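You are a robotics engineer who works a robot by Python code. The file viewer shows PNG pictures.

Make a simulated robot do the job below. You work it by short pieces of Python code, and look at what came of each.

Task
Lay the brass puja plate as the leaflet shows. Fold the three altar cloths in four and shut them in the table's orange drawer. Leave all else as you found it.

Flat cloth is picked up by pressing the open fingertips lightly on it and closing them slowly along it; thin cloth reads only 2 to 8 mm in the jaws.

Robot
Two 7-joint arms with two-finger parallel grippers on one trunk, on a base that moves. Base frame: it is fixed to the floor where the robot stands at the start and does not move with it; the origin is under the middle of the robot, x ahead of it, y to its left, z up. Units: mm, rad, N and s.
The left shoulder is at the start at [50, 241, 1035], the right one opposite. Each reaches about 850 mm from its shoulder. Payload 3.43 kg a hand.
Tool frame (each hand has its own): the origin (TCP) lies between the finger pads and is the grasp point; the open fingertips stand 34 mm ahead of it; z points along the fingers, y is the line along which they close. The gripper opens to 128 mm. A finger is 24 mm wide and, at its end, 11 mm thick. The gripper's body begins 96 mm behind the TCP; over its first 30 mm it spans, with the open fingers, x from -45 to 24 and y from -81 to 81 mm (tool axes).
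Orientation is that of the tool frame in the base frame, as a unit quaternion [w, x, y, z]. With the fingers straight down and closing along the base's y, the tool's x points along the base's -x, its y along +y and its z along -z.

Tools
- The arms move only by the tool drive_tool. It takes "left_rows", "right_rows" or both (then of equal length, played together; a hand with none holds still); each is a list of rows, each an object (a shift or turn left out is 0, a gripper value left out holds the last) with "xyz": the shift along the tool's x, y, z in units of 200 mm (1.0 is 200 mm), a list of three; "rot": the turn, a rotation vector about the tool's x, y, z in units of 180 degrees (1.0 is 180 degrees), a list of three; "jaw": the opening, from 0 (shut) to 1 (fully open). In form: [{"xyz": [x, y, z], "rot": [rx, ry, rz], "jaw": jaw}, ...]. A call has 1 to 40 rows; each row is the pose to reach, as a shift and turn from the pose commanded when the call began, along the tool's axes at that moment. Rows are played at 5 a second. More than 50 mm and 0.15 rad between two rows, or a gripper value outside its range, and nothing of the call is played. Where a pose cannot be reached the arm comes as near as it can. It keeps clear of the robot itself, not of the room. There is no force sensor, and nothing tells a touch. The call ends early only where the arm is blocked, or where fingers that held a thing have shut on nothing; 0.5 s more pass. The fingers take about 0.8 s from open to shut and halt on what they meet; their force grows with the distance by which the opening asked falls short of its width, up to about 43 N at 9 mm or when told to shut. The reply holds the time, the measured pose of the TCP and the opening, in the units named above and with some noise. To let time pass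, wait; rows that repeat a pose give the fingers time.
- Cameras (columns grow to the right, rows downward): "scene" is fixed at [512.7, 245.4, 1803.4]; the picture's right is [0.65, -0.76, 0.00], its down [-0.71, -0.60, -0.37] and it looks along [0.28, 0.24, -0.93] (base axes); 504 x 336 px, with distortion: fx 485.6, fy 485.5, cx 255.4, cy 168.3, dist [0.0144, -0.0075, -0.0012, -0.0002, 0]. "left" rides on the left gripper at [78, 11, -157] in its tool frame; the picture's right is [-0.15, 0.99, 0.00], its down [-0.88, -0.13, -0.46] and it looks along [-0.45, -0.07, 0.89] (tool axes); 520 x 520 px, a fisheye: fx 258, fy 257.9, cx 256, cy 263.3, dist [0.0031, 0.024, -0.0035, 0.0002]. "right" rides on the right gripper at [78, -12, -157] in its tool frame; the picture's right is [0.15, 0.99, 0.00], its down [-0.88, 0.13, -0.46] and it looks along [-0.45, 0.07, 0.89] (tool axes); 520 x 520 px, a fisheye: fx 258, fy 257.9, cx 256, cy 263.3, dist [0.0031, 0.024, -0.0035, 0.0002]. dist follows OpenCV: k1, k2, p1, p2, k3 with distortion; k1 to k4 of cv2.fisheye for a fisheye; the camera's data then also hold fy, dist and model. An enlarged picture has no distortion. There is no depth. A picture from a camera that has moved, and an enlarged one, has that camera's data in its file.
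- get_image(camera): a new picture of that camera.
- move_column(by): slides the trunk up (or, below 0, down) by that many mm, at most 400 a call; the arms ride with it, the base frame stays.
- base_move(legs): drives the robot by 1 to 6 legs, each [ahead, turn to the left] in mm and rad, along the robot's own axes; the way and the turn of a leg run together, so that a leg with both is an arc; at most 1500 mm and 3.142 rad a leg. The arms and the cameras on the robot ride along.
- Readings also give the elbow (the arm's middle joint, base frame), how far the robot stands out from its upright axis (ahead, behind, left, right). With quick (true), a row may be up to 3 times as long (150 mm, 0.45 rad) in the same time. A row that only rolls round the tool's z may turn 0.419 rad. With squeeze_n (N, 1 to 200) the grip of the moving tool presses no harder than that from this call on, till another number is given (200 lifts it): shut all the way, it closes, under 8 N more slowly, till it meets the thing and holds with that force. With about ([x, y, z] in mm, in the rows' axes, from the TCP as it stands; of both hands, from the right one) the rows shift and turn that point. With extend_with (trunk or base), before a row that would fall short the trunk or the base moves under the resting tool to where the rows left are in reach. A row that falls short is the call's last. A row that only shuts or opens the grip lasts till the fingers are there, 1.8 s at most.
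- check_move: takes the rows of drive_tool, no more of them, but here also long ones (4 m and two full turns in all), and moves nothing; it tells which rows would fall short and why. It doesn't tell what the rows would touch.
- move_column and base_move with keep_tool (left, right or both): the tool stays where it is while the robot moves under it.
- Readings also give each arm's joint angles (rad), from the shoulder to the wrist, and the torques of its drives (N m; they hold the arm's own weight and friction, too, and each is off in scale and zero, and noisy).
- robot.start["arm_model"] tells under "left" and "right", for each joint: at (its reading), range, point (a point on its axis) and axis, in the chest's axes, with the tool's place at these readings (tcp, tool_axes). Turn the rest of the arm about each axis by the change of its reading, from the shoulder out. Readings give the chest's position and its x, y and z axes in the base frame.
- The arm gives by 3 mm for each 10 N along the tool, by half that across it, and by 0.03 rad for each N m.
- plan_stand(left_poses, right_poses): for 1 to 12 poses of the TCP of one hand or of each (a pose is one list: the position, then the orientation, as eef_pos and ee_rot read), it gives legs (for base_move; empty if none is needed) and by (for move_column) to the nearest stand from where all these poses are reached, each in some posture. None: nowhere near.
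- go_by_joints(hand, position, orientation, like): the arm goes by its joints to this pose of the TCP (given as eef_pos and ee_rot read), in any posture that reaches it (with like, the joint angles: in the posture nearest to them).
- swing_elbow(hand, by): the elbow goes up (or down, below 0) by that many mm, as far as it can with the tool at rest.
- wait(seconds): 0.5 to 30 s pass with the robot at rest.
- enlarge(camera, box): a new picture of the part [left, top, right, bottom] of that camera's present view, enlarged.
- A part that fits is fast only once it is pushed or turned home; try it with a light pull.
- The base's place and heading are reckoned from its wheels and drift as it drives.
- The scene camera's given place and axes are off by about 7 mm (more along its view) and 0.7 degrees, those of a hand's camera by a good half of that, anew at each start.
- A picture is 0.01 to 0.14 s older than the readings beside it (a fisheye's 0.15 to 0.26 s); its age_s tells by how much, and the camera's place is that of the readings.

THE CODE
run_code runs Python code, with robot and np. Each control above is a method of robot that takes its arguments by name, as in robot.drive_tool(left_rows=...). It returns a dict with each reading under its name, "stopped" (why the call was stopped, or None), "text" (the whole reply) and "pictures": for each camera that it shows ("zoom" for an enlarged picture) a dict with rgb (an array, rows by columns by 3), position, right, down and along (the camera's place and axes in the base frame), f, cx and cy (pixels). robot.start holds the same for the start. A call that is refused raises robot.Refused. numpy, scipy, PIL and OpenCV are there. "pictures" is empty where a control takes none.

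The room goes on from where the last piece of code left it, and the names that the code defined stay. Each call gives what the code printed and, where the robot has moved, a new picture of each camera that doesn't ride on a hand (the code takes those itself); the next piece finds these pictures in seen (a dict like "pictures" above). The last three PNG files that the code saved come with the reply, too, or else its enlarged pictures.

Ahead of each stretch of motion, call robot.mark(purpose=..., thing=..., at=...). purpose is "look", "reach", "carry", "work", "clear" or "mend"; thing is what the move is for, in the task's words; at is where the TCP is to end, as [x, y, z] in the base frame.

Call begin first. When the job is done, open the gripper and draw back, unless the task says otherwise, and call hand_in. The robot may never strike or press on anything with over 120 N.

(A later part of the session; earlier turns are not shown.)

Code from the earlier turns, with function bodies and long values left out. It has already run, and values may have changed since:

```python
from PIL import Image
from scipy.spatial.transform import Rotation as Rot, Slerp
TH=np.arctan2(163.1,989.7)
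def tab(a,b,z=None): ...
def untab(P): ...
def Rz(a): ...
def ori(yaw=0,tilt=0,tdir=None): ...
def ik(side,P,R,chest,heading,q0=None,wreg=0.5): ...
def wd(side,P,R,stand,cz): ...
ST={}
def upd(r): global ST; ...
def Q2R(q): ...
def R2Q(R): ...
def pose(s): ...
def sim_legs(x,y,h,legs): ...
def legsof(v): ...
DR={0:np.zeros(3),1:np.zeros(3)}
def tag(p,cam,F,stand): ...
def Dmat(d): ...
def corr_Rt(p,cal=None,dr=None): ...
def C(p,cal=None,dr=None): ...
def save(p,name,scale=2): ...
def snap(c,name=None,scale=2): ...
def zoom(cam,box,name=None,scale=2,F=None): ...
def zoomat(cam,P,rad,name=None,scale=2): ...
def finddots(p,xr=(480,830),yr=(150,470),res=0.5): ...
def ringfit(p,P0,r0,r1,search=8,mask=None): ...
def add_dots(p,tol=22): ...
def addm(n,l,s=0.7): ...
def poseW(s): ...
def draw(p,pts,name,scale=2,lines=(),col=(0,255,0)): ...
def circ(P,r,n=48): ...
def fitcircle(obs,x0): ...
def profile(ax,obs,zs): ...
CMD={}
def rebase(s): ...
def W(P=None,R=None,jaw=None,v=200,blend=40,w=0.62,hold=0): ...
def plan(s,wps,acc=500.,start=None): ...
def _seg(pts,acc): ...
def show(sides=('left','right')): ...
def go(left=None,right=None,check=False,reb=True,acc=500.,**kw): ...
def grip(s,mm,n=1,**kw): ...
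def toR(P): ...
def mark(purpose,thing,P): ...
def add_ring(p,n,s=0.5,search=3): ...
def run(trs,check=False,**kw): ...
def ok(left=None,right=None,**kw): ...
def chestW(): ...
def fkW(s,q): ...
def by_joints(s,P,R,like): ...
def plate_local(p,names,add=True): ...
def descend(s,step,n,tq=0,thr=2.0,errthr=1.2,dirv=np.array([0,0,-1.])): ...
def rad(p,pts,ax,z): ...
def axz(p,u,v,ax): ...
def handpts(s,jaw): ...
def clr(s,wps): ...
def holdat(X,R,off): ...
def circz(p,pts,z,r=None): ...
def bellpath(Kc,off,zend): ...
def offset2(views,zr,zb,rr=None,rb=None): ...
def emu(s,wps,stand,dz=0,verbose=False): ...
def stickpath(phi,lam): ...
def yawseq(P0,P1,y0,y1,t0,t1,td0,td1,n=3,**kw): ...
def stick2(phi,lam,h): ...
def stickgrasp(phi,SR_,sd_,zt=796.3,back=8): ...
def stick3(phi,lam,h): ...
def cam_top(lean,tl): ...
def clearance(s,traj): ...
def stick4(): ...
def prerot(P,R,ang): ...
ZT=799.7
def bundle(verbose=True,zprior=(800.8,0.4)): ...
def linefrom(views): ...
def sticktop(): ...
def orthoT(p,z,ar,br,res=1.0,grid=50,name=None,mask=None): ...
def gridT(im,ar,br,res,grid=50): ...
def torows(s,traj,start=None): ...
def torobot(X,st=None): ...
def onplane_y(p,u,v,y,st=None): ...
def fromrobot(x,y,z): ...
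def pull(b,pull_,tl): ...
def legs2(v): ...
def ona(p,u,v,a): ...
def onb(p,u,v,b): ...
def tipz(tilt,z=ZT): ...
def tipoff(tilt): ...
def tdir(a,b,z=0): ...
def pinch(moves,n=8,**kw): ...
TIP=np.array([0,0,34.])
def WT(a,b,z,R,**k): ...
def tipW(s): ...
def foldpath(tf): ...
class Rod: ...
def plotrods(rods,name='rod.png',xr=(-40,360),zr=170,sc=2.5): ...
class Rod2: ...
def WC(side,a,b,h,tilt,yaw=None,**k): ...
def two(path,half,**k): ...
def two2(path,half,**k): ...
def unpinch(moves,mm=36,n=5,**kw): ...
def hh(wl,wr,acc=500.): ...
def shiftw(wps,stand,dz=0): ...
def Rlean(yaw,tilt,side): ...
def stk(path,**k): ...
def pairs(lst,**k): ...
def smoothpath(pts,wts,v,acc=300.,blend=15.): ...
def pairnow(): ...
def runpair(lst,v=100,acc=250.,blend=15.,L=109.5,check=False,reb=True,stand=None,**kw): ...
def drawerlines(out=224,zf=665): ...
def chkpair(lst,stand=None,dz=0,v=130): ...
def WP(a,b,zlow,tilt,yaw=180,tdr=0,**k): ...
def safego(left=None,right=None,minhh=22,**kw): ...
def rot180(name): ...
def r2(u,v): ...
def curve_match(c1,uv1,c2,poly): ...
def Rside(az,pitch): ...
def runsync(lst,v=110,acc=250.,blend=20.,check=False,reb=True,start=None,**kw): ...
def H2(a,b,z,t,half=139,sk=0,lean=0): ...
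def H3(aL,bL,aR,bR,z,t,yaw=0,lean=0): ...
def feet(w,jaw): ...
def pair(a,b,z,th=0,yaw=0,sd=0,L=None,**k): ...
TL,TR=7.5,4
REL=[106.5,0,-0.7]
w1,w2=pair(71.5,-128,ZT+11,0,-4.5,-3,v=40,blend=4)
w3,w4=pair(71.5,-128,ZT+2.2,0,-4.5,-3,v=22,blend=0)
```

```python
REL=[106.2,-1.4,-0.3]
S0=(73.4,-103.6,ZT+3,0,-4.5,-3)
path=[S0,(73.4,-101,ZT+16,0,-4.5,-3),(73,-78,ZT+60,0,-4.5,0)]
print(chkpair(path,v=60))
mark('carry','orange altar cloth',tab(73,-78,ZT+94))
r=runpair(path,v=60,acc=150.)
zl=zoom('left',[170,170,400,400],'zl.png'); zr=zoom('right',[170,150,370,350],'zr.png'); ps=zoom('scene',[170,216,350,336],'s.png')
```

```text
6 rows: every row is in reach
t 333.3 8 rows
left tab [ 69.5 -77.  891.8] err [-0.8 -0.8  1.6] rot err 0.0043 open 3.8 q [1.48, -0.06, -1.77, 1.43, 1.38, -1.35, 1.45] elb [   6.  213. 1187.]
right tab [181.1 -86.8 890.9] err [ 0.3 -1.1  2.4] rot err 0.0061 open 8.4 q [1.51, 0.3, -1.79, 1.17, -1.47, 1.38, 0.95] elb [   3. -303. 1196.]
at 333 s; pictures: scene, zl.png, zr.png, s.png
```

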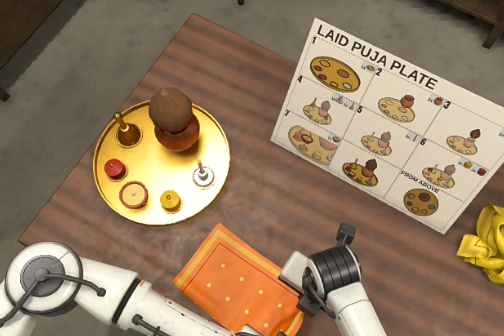

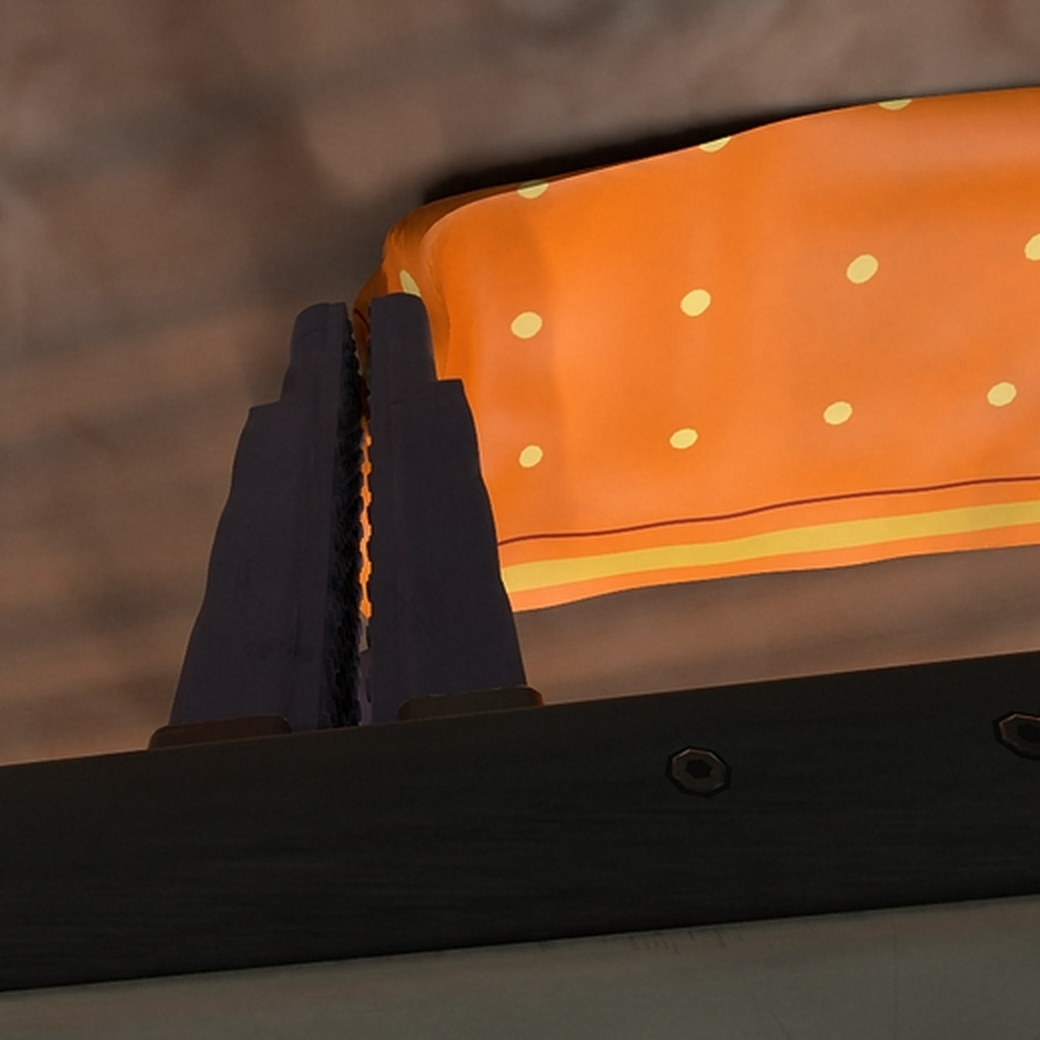

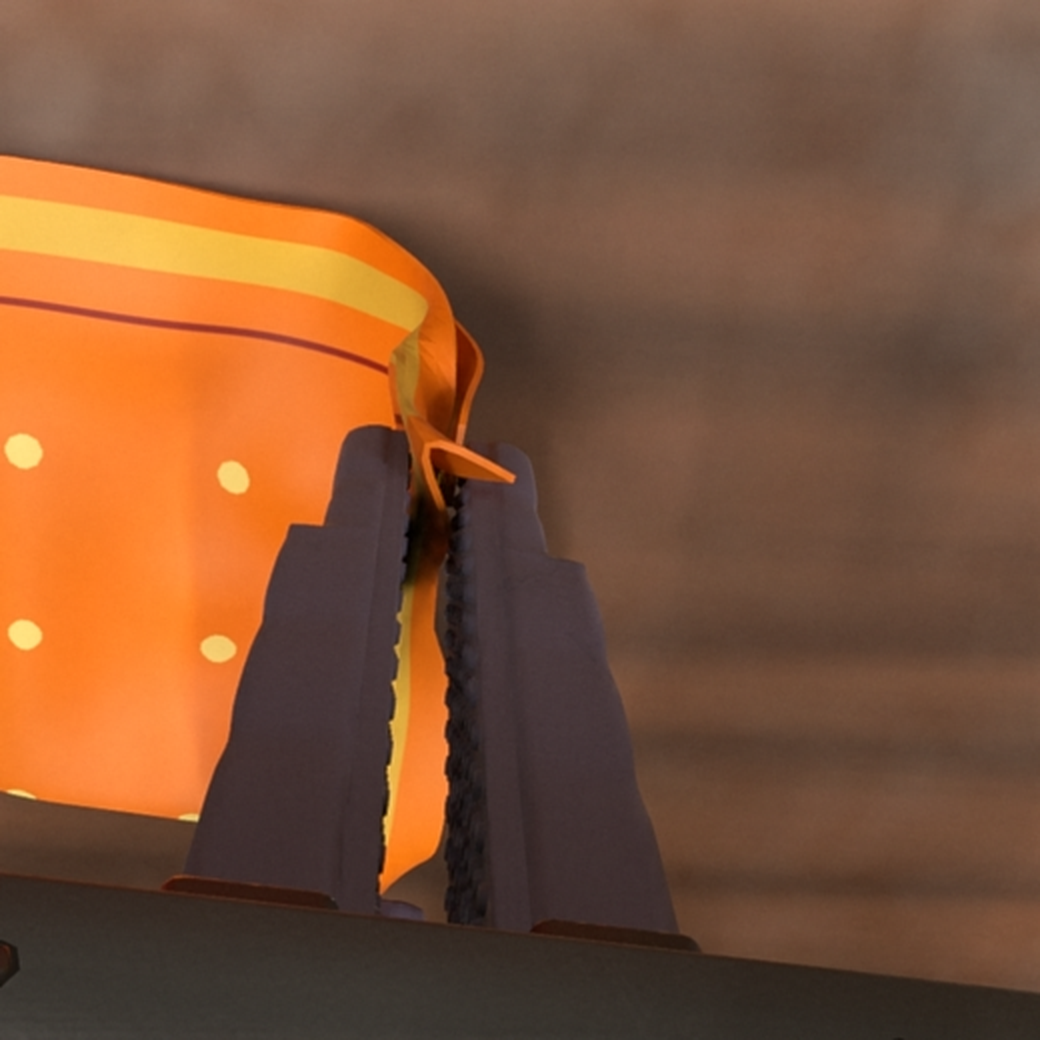

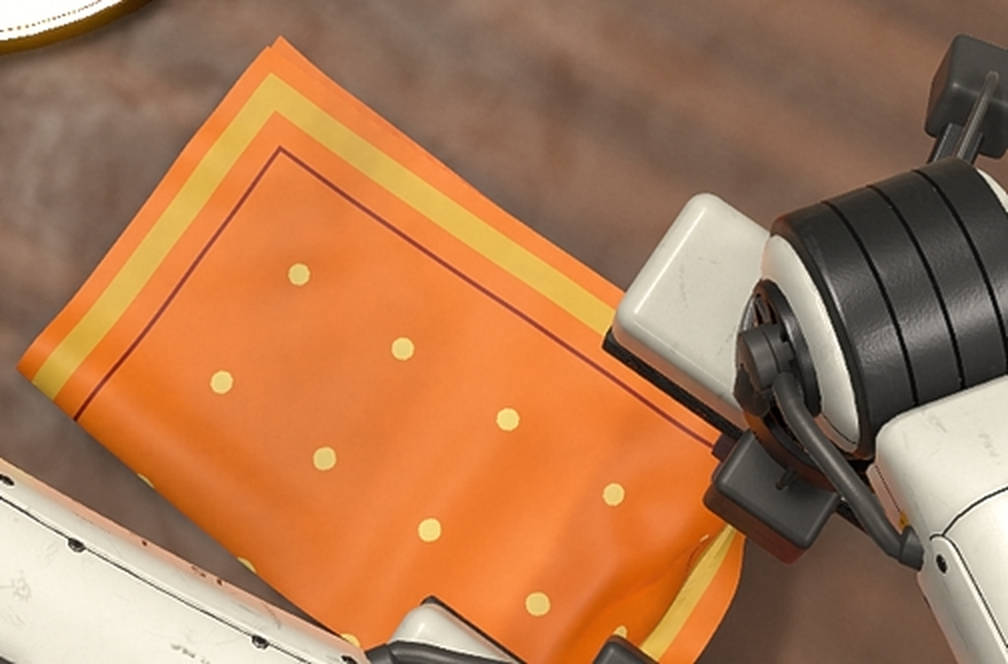

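```python
S1=(73,-78,ZT+60,0,-4.5,0)
for dz in (0,):
  for top in [(60,10,ZT+285),(20,0,ZT+285),(-40,-30,ZT+285)]:
    print(top,chkpair([S1,(70,0,ZT+170,0,-3,0),top+(0,0,0)]))
print([l for l in ST['text'].split('\n') if 'trunk' in l] if 'text' in ST else ST.keys())
print(ST.get('trunk travel'))
```

```text
(60, 10, 1084.7) 11 rows: every row is in reach
(20, 0, 1084.7) 12 rows: every row is in reach
(-40, -30, 1084.7) 13 rows: every row is in reach
['trunk travel left (down, up): [-389.0, 12.0]']
None
at 333 s; pictures: scene
```

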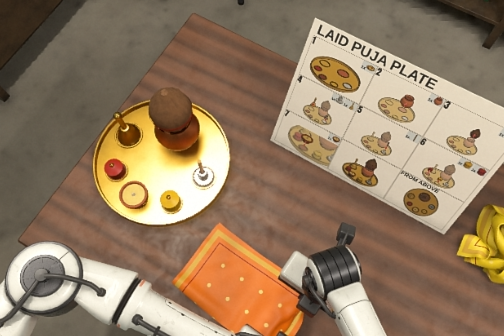

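```python
path=[S1,(71,0,ZT+170,0,-3,0),(48,8,ZT+284,0,0,0),(-42,-92,ZT+292,0,0,0)]
c=chkpair(path,v=130); print(c)
if 'short' not in c:
    mark('carry','orange altar cloth',tab(-42,-92,ZT+326))
    r=runpair(path,v=130,acc=250.,blend=35)
    pl=snap('left','l.png'); pr=snap('right','r.png')
    S2=path[-1]
    BS=(-356-120,10.6-1.3,0.6)
    inl=[S2,(-162,-97,ZT+150,0,0,0),(-162,-80,915,0,0,0),(-162,42,808,0,0,0),(-162,-25,745,0,0,0),(-162,-55,680,0,0,0)]
    inl[0]=(-162,-93,ZT+292,0,0,0)
    print(chkpair(inl,stand=BS))
```

```text
16 rows: every row is in reach
t 337.4 18 rows
left tab [ -47.   -91.7 1126. ] err [ 0.6 -0.2 -0.6] rot err 0.0068 open 3.8 q [1.93, -0.1, -1.4, 1.68, 1.82, -1.68, 1.8] elb [ -15.  200. 1329.]
right tab [  67.4  -93.7 1125.1] err [-0.8  0.2  0.2] rot err 0.0047 open 8.4 q [1.92, 0.52, -1.56, 1.68, -1.18, 1.74, 1.21] elb [ -35. -367. 1312.]
21 rows: every row is in reach
at 338 s; pictures: scene, l.png, r.png
```

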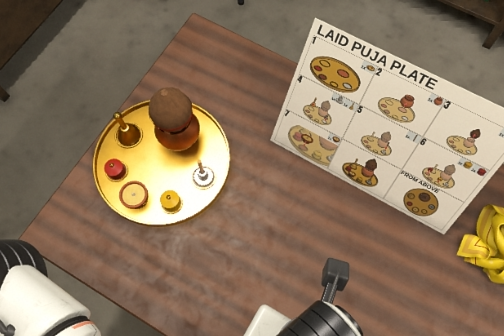

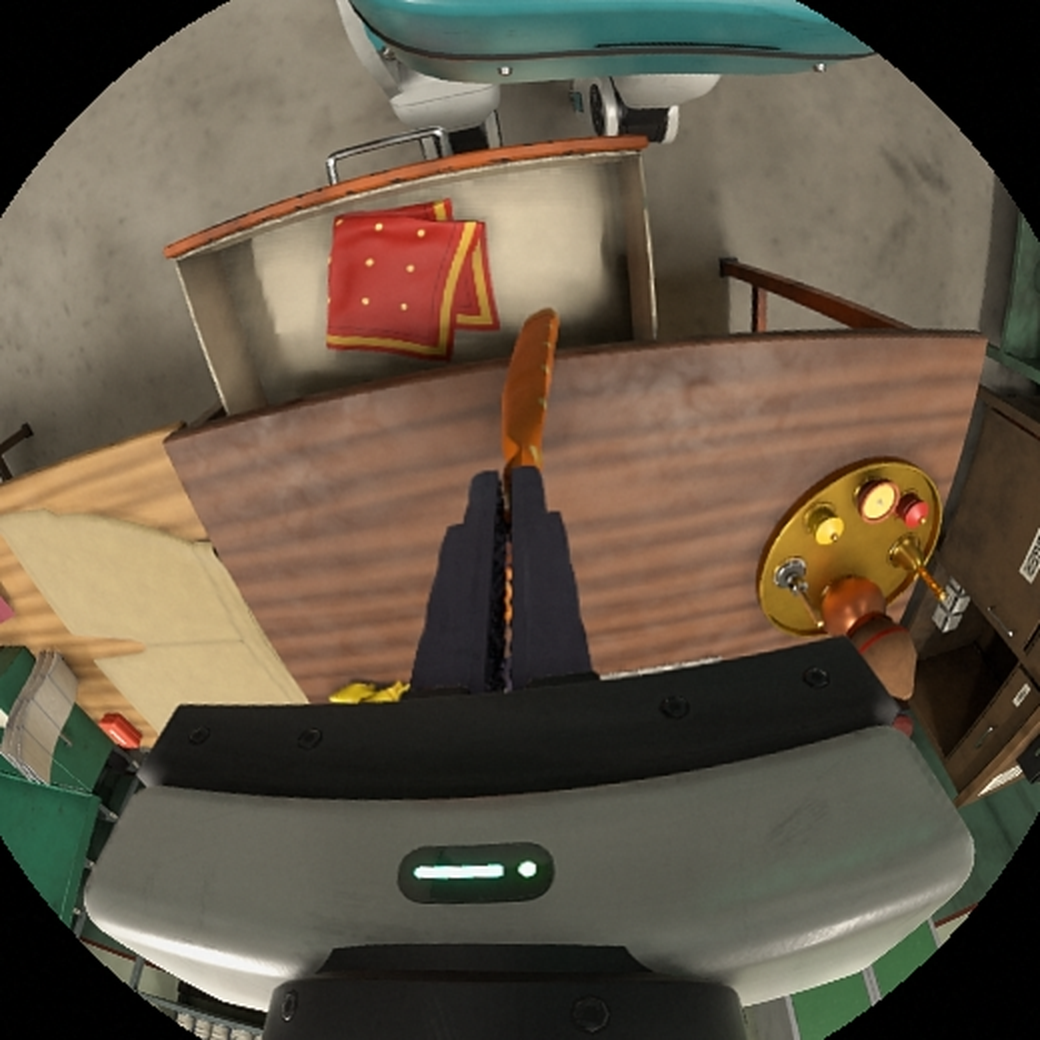

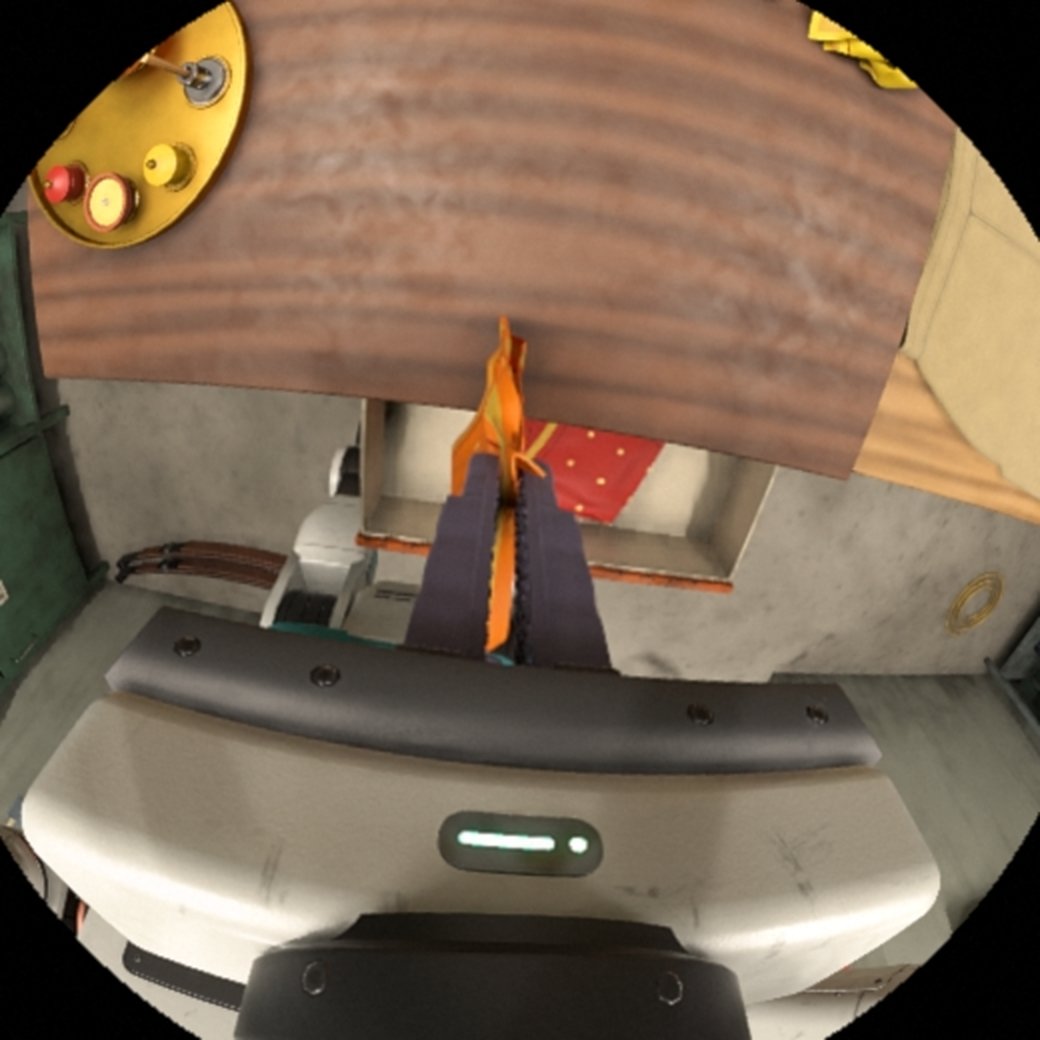

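```python
mark('carry','orange altar cloth',tab(-167,-93,ZT+326))
r=upd(robot.base_move(legs=[[-120,0]])); print(r['stopped'])
STAND=8; DR[8]=DR[7].copy(); rebase('left'); rebase('right')
c,h=chestW(); print(untab(c),np.degrees(h-TH)); print(tipW('left'),tipW('right'))
pl=snap('left'); pr=snap('right')
draw(pl,[],'l.png',2,drawerlines(224,661.5)); draw(pr,[],'r.png',2,drawerlines(224,661.5))
zl=zoom('left',[220,140,330,250]); zr=zoom('right',[200,140,310,250])
Image.fromarray(np.hstack([zl['rgb'],zr['rgb']])).save('z.png')
```

```text
None
[-474.46369101    8.866909   1216.7       ] 0.42544589848567055
[-160.21765944  -94.3736436  1092.49685978] [ -53.34422966  -96.730383   1091.48845307]
at 343 s; pictures: scene, l.png, r.png, z.png
```

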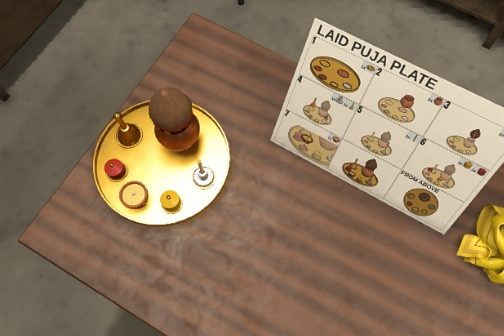

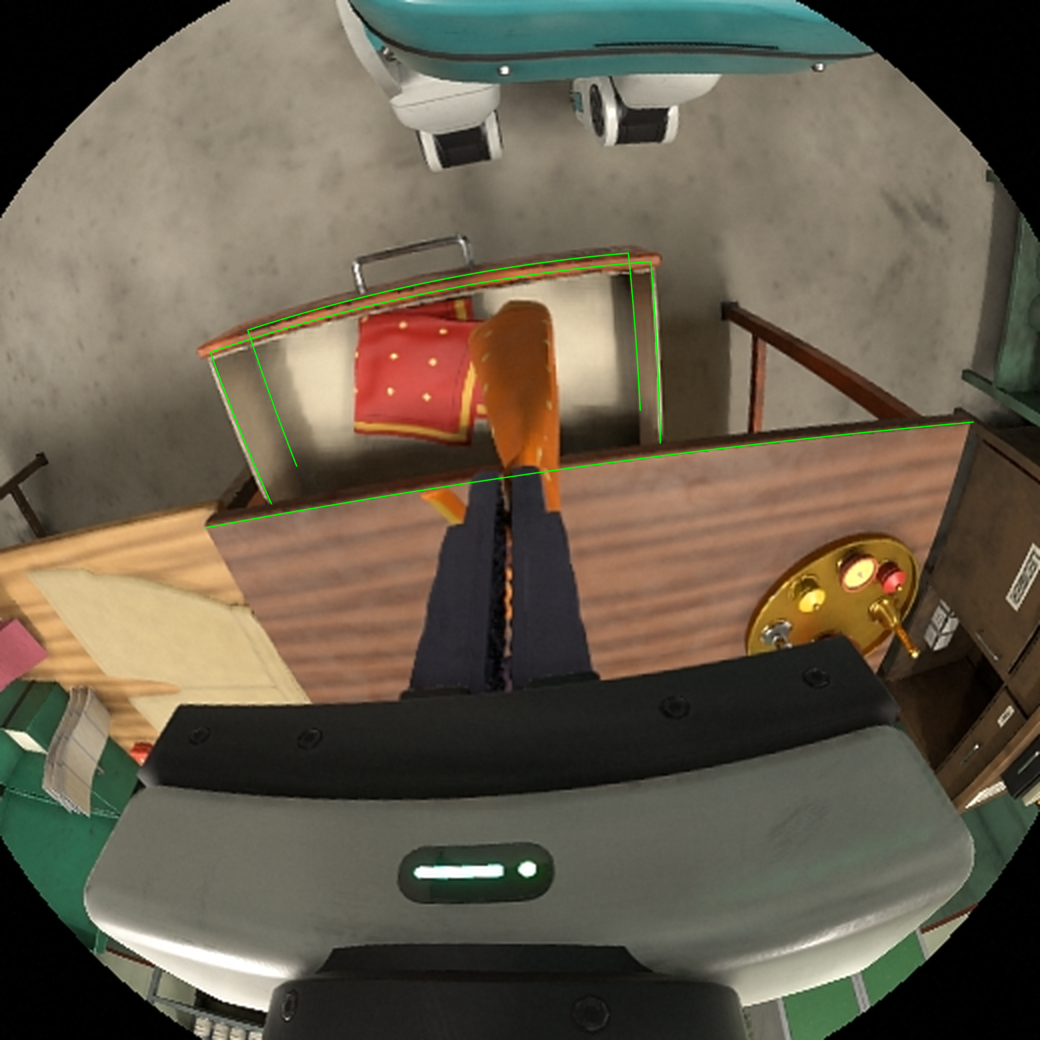

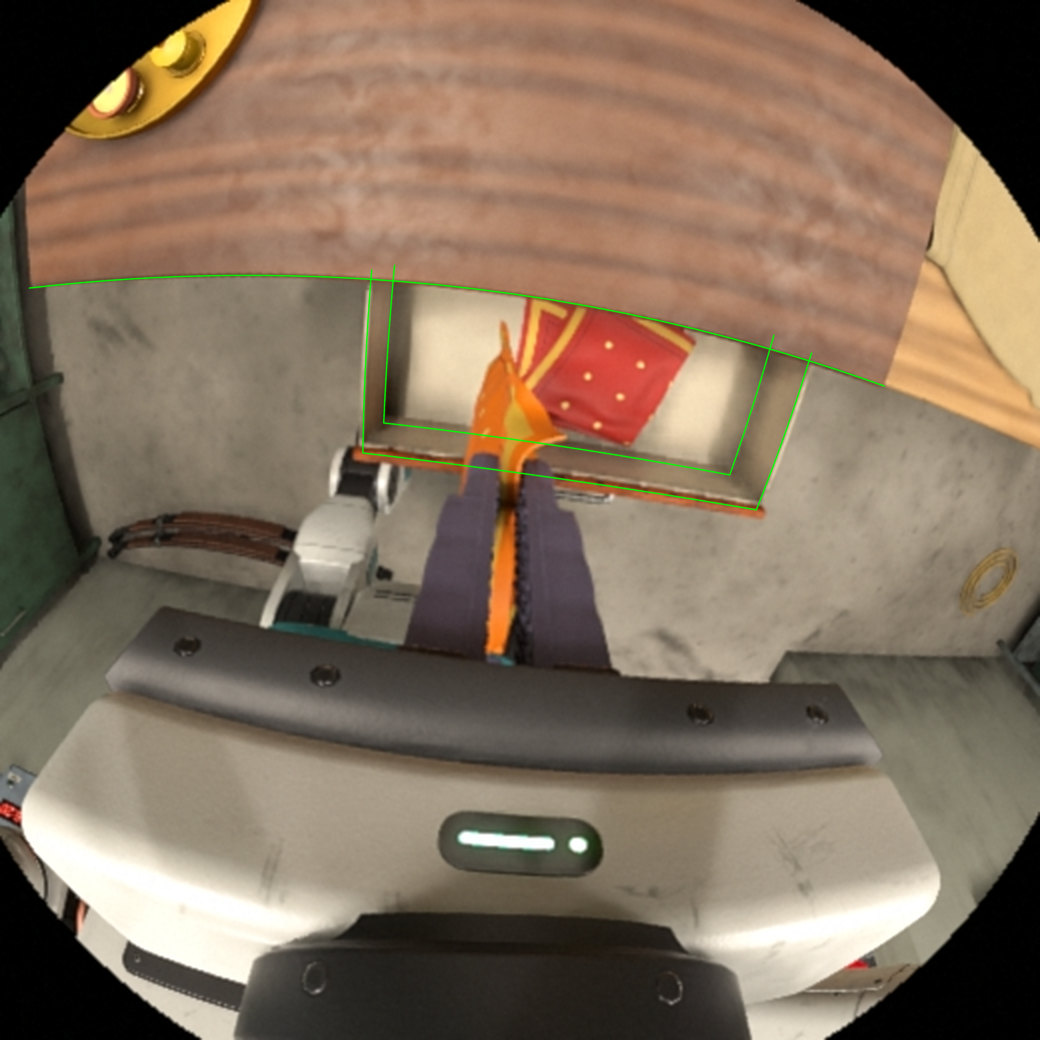

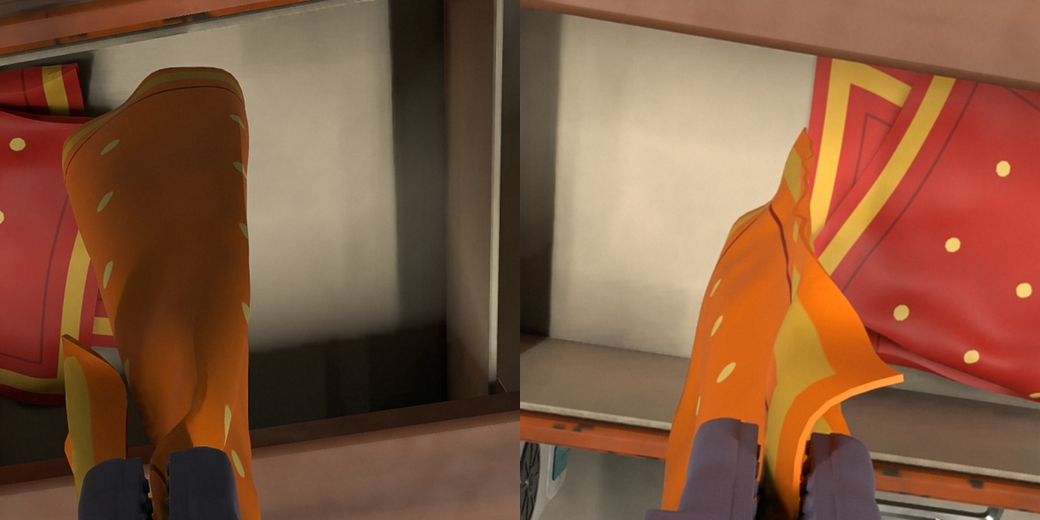

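```python
show(['left','right'])
zl=zoom('left',[180,140,330,290],'zl.png'); zr=zoom('right',[200,150,310,260],'zr.png'); zr2=zoom('right',[205,225,315,335],'zr2.png')
```

```text
left tab [-164.7  -94.2 1126.2] err [0. 0. 0.] rot err 0.0 open 3.8 q [1.93, -0.1, -1.4, 1.68, 1.82, -1.68, 1.8] elb [-132.  198. 1328.]
right tab [ -50.9  -96.8 1125.4] err [0. 0. 0.] rot err 0.0 open 8.4 q [1.92, 0.52, -1.56, 1.68, -1.18, 1.74, 1.21] elb [-153. -368. 1312.]
at 344 s; pictures: zl.png, zr.png, zr2.png
```

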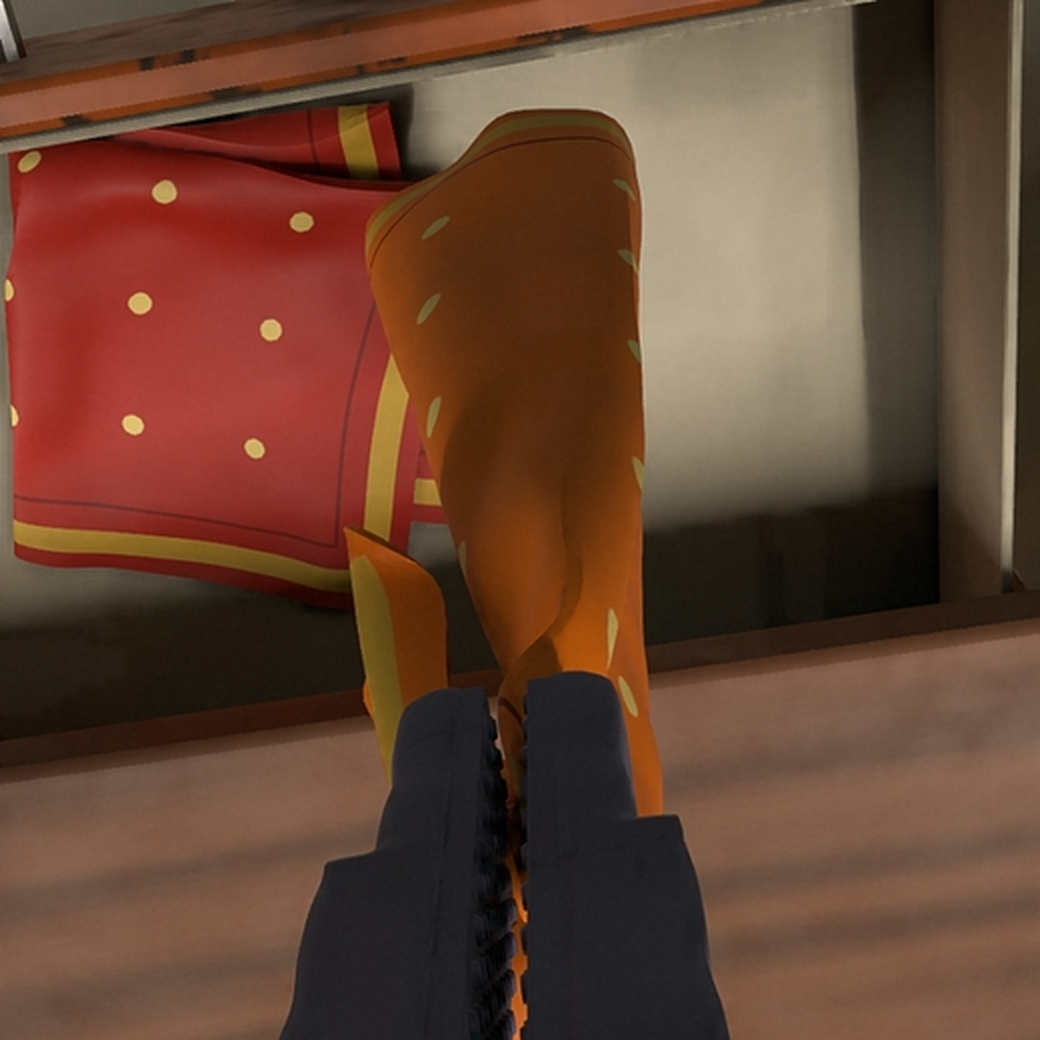

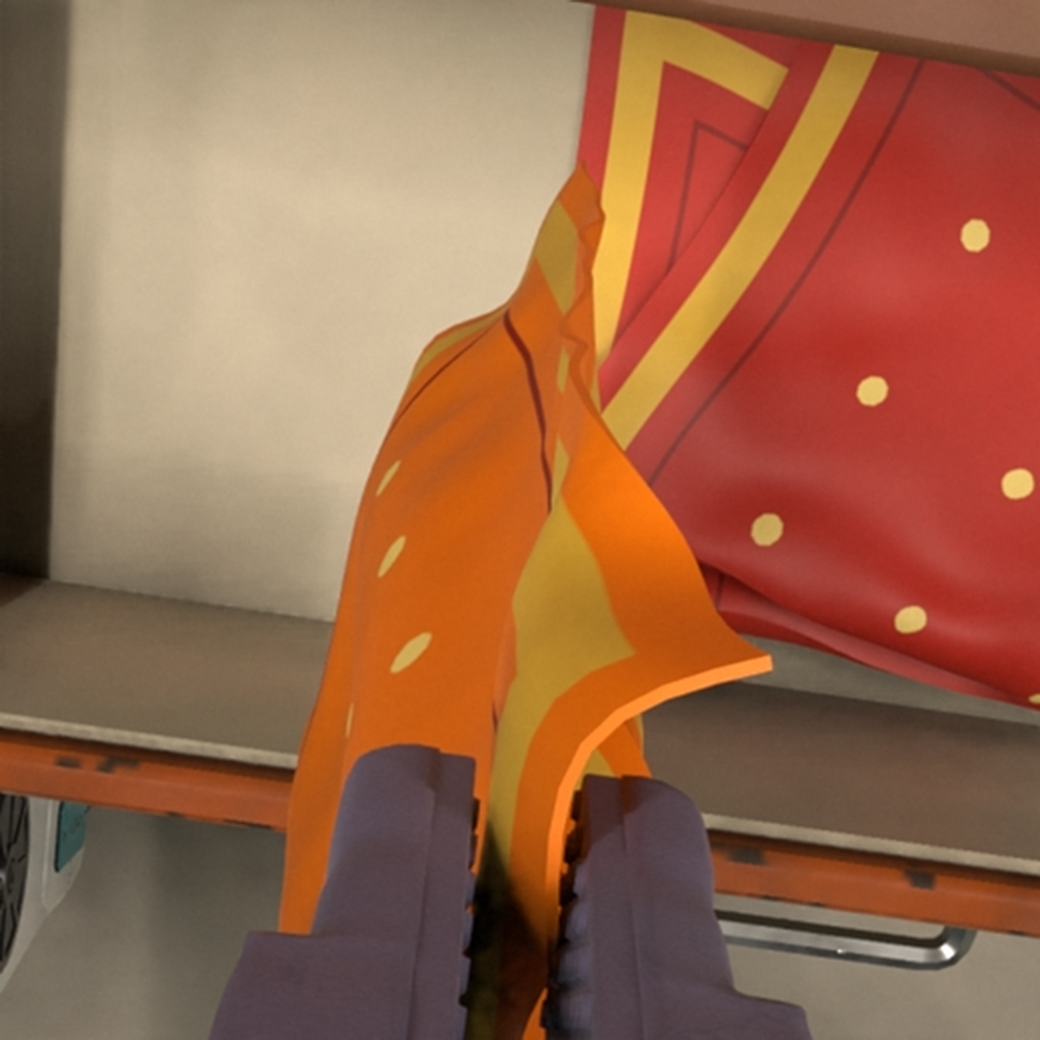

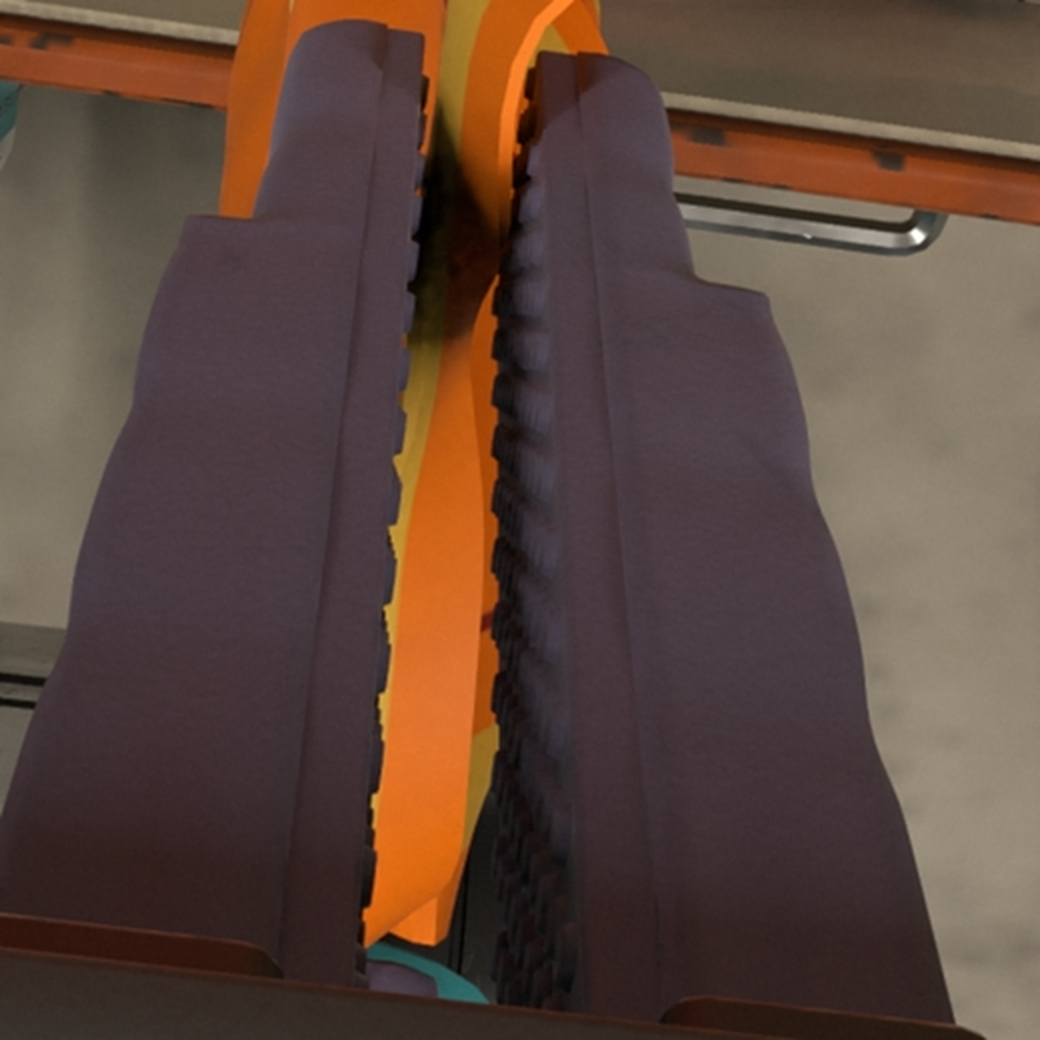

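```python
def wdesc(w):
    if w['P'] is None or w['R'] is None: return None
    R=Rz(-TH)@w['R']; z=R[:,2]; x=R[:,0]
    return (untab(w['P']+w['R']@TIP).round(0).tolist(),'az %.0f pitch %.0f'%(np.degrees(np.arctan2(z[1],z[0])),np.degrees(np.arcsin(-z[2]))),'x',x.round(2).tolist(),None if w['jaw'] is None else round(w['jaw']*128))
for k,v in list(globals().items()):
    if isinstance(v,list) and v and isinstance(v[0],dict) and 'P' in v[0] and 'blend' in v[0]:
        print(k,[wdesc(w) for w in v])
print(np.round(robot.start['arm_model']['right']['range'],2).tolist())
print(untab(C(seen['scene'])['position']) if False else untab(np.array(ps['position'])))
```

```text
wg [([76.0, -211.0, 922.0], 'az -15 pitch 64', 'x', [-0.87, 0.23, -0.44], 40), ([94.0, -216.0, 883.0], 'az -15 pitch 64', 'x', [-0.87, 0.23, -0.44], None)]
l1 [([9.0, -39.0, 803.0], 'az -0 pitch 86', 'x', [-1.0, -0.0, -0.07], 0), ([9.0, -39.0, 975.0], 'az -0 pitch 86', 'x', [-1.0, -0.0, -0.07], 0)]
wy [([573.0, 266.0, 899.0], 'az 2 pitch 62', 'x', [0.88, 0.03, 0.47], None), ([456.0, 196.0, 945.0], 'az 2 pitch 62', 'x', [0.88, 0.03, 0.47], None), ([279.0, 194.0, 942.0], 'az 32 pitch 62', 'x', [0.75, 0.47, 0.47], None), ([227.0, 266.0, 874.0], 'az 32 pitch 62', 'x', [0.75, 0.47, 0.47], None), ([227.0, 266.0, 825.0], 'az 32 pitch 62', 'x', [0.75, 0.47, 0.47], None)]
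wl_ [([227.0, 266.0, 889.0], 'az 35 pitch 62', 'x', [0.72, 0.51, 0.47], None), ([283.0, 179.0, 935.0], 'az 35 pitch 62', 'x', [0.72, 0.51, 0.47], None), ([454.0, 214.0, 942.0], 'az 45 pitch 54', 'x', [0.57, 0.57, 0.59], None), ([583.0, 381.0, 901.0], 'az 45 pitch 54', 'x', [0.57, 0.57, 0.59], 80), ([583.0, 381.0, 811.0], 'az 45 pitch 54', 'x', [0.57, 0.57, 0.59], None), ([583.0, 381.0, 901.0], 'az 45 pitch 54', 'x', [0.57, 0.57, 0.59], None), ([464.0, 214.0, 942.0], 'az 45 pitch 54', 'x', [0.57, 0.57, 0.59], None), ([278.0, 198.0, 937.0], 'az 25 pitch 54', 'x', [0.73, 0.34, 0.59], None), ([201.0, 336.0, 880.0], 'az 12 pitch 54', 'x', [0.79, 0.17, 0.59], None), ([201.0, 336.0, 815.0], 'az 12 pitch 54', 'x', [0.79, 0.17, 0.59], None)]
l2 [([-177.0, -310.0, 960.0], 'az -75 pitch 74', 'x', [-1.0, -0.02, -0.07], 0), ([-177.0, -310.0, 835.0], 'az -75 pitch 74', 'x', [-1.0, -0.02, -0.07], 0), ([-177.0, -220.0, 740.0], 'az -72 pitch 77', 'x', [-1.0, -0.02, -0.07], 0), ([-177.0, -150.0, 672.0], 'az -75 pitch 74', 'x', [-1.0, -0.02, -0.07], 0)]
wa [([228.0, 260.0, 887.0], 'az 33 pitch 62', 'x', [0.75, 0.46, 0.47], None), ([334.0, 172.0, 936.0], 'az 40 pitch 58', 'x', [0.65, 0.55, 0.53], None), ([464.0, 222.0, 949.0], 'az 51 pitch 50', 'x', [0.48, 0.6, 0.64], 82), ([584.0, 383.0, 931.0], 'az 51 pitch 50', 'x', [0.48, 0.6, 0.64], None), ([584.0, 383.0, 866.0], 'az 51 pitch 50', 'x', [0.48, 0.6, 0.64], None)]
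wb [([582.0, 381.0, 927.0], 'az 51 pitch 50', 'x', [0.48, 0.6, 0.64], None), ([474.0, 217.0, 949.0], 'az 51 pitch 50', 'x', [0.48, 0.6, 0.64], None), ([320.0, 207.0, 949.0], 'az 20 pitch 50', 'x', [0.72, 0.27, 0.64], None), ([203.0, 337.0, 887.0], 'az 14 pitch 50', 'x', [0.75, 0.19, 0.64], None), ([203.0, 337.0, 823.0], 'az 14 pitch 50', 'x', [0.75, 0.19, 0.64], None)]
fl [([41.0, 109.0, 815.0], 'az -0 pitch 45', 'x', [-0.71, -0.0, -0.71], None)]
fr [([40.0, -117.0, 815.0], 'az -0 pitch 45', 'x', [0.71, -0.0, 0.71], None)]
r1 [([127.0, -35.0, 803.0], 'az 180 pitch 86', 'x', [1.0, -0.0, -0.07], 0), ([127.0, -35.0, 975.0], 'az 180 pitch 86', 'x', [1.0, -0.0, -0.07], 0)]
later [([215.0, -150.0, 1115.0], 'az -0 pitch 70', 'x', [-0.0, -1.0, -0.0], None), ([40.0, -150.0, 960.0], 'az -0 pitch 85', 'x', [-0.0, -1.0, -0.0], None), ([150.0, -150.0, 805.0], 'az 0 pitch 90', 'x', [-0.0, -1.0, 0.0], None)]
ext [([245.0, -32.0, 1020.0], 'az -20 pitch 12', 'x', [-0.2, 0.07, -0.98], None)]
[[-1.15, 2.97], [-0.4, 2.57], [-2.57, 2.57], [0.03, 2.51], [-2.86, 2.86], [-2.01, 2.01], [-3.0, 3.0]]
[  52.41424841  -47.25163027 1803.4       ]
at 344 s; pictures: none, as the robot has not moved
```

```python
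FS=(-355,9.8,0.43)
Rh=Rlean(90,38,0)
# positions are given as they will be after the base has gone 120 mm ahead
wr=[WT(120,-105,1130,ori(165,2,0),v=130,blend=40),WT(200,-125,1205,Rlean(120,24,0),v=150,blend=50),WT(250,-130,1235,Rh,v=120,blend=0)]
wl=[WT(-10,-80,1125,ori(0,10,0),jaw=50,v=90,blend=20),WT(30,40,1090,ori(-20,35,-20),jaw=60,v=200,blend=70),WT(130,70,975,Rside(-45,8),jaw=60,v=200,blend=0)]
print(emu('right',wr,FS)); print(emu('left',wl,FS))
print(hh(shiftw(wl,FS),shiftw(wr,FS)))
t=robot.check_move(**{s+'_rows':torows(s,x) for s,x in (lambda a,b:{'left':a+[a[-1]]*(max(len(a),len(b))-len(a)),'right':b+[b[-1]]*(max(len(a),len(b))-len(b))})(plan('left',shiftw(wl,FS)),plan('right',shiftw(wr,FS))).items()})['text']; print(t)
```

```text
15/15 every row is in reach
15/15 left hand would fall short: row 9, 10, 11, 12, 13, 14, 15 (row 9: joint 4 at its end ; short by 11.0 mm and 0.07 rad; another posture of the arm reaches the last pose)
[42, 40, 51, 74, 101, 130, 158, 182, 203, 225, 248, 271, 291, 310, 320]
left hand would fall short: row 9, 10, 11, 12, 13, 14, 15 (row 9: joint 4 at its end (1 is at the shoulder); short by 11.0 mm and 0.07 rad; another posture of the arm reaches the last pose; with extend_with the robot looks for a place from which the rows are in reach)
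at 344 s; pictures: scene
```

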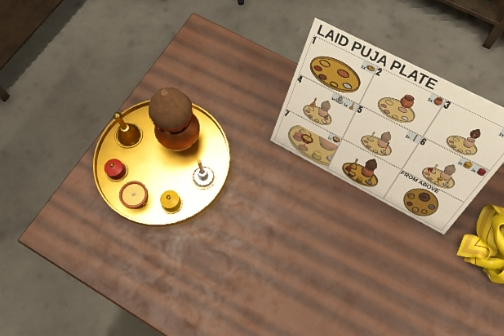

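```python
wl=[WT(5,-80,1120,ori(0,9,0),jaw=50,v=100,blend=20),WT(120,35,1040,ori(-20,35,-20),jaw=60,v=200,blend=70),WT(170,40,968,Rside(-48,8),jaw=60,v=200,blend=0)]
wr=[WT(135,-110,1135,ori(165,2,0),v=130,blend=40),WT(215,-135,1210,Rlean(120,24,0),v=150,blend=50),WT(260,-135,1235,Rh,v=120,blend=0)]
print(hh(shiftw(wl,FS),shiftw(wr,FS)))
def both(wl,wr,stand=None):
    if stand is not None: wl=shiftw(wl,stand); wr=shiftw(wr,stand)
    return ok(left=wl,right=wr)
print(both(wl+[WT(250,-60,955,Rside(-48,8),v=100,blend=0)],wr,FS))
```

```text
[40, 36, 33, 48, 67, 90, 122, 156, 184, 211, 233, 252, 266, 281, 295, 303]
23 rows; every row is in reach
True
at 344 s; pictures: scene
```

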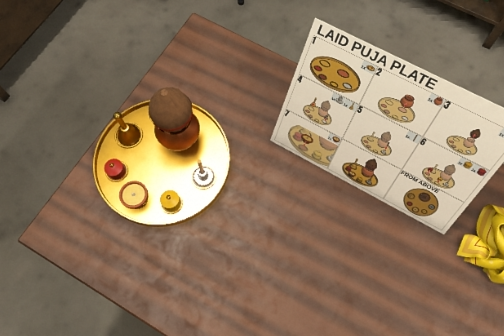

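```python
mark('mend','orange altar cloth',tab(60,-95,1126))
r=upd(robot.base_move(legs=[[119,0]])); print(r['stopped'])
STAND=9; DR[9]=DR[8].copy(); rebase('left'); rebase('right')
c,h=chestW(); print(untab(c),np.degrees(h-TH)); print(tipW('left'),tipW('right'))
d=tdir(62,0,32)
wl=[W(CMD['left'][0]+d*0.5,CMD['left'][1],jaw=40,v=70,blend=10),W(CMD['left'][0]+d,CMD['left'][1],jaw=50,v=70,blend=15),WT(120,35,1040,ori(-20,35,-20),jaw=60,v=200,blend=70),WT(170,40,968,Rside(-48,8),jaw=60,v=200,blend=0)]
wr=[W(CMD['right'][0]+d*0.5,CMD['right'][1],v=70,blend=10),W(CMD['right'][0]+d,CMD['right'][1],v=70,blend=15),WT(215,-135,1210,Rlean(130,20,0),v=150,blend=50),WT(260,-135,1235,Rh,v=120,blend=0)]
mark('mend','orange altar cloth',tab(240,-135,1262))
print(hh(wl,wr))
r=safego(left=wl,right=wr)
pl=snap('left','l.png'); pr=snap('right','r.png'); ps=snap('scene','s.png')
```

```text
None
[-354.40321515    9.33822345 1216.7       ] 0.5884099537222879
[ -39.90188521  -92.92141996 1092.29677074] [  67.05026447  -95.00367172 1091.29339856]
[44, 44, 44, 44, 43, 48, 64, 88, 122, 155, 184, 212, 238, 252, 264, 277, 290, 299, 303]
19 rows; every row is in reach
t 353.9 19 rows
left tab [148.1  65.2 972. ] err [-0.6 -0.3  0.7] rot err 0.0023 open 58.8 q [0.74, 0.91, -1.3, 1.99, -0.74, -0.22, 1.72] elb [-158.  484. 1068.]
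right tab [ 239.6 -135.2 1261.9] err [-0.5  0.1 -0.1] rot err 0.0039 open 8.6 q [2.16, 0.55, -1.65, 1.52, -1.63, 1.45, 2.56] elb [ -65. -377. 1367.]
at 356 s; pictures: scene, l.png, r.png, s.png
```

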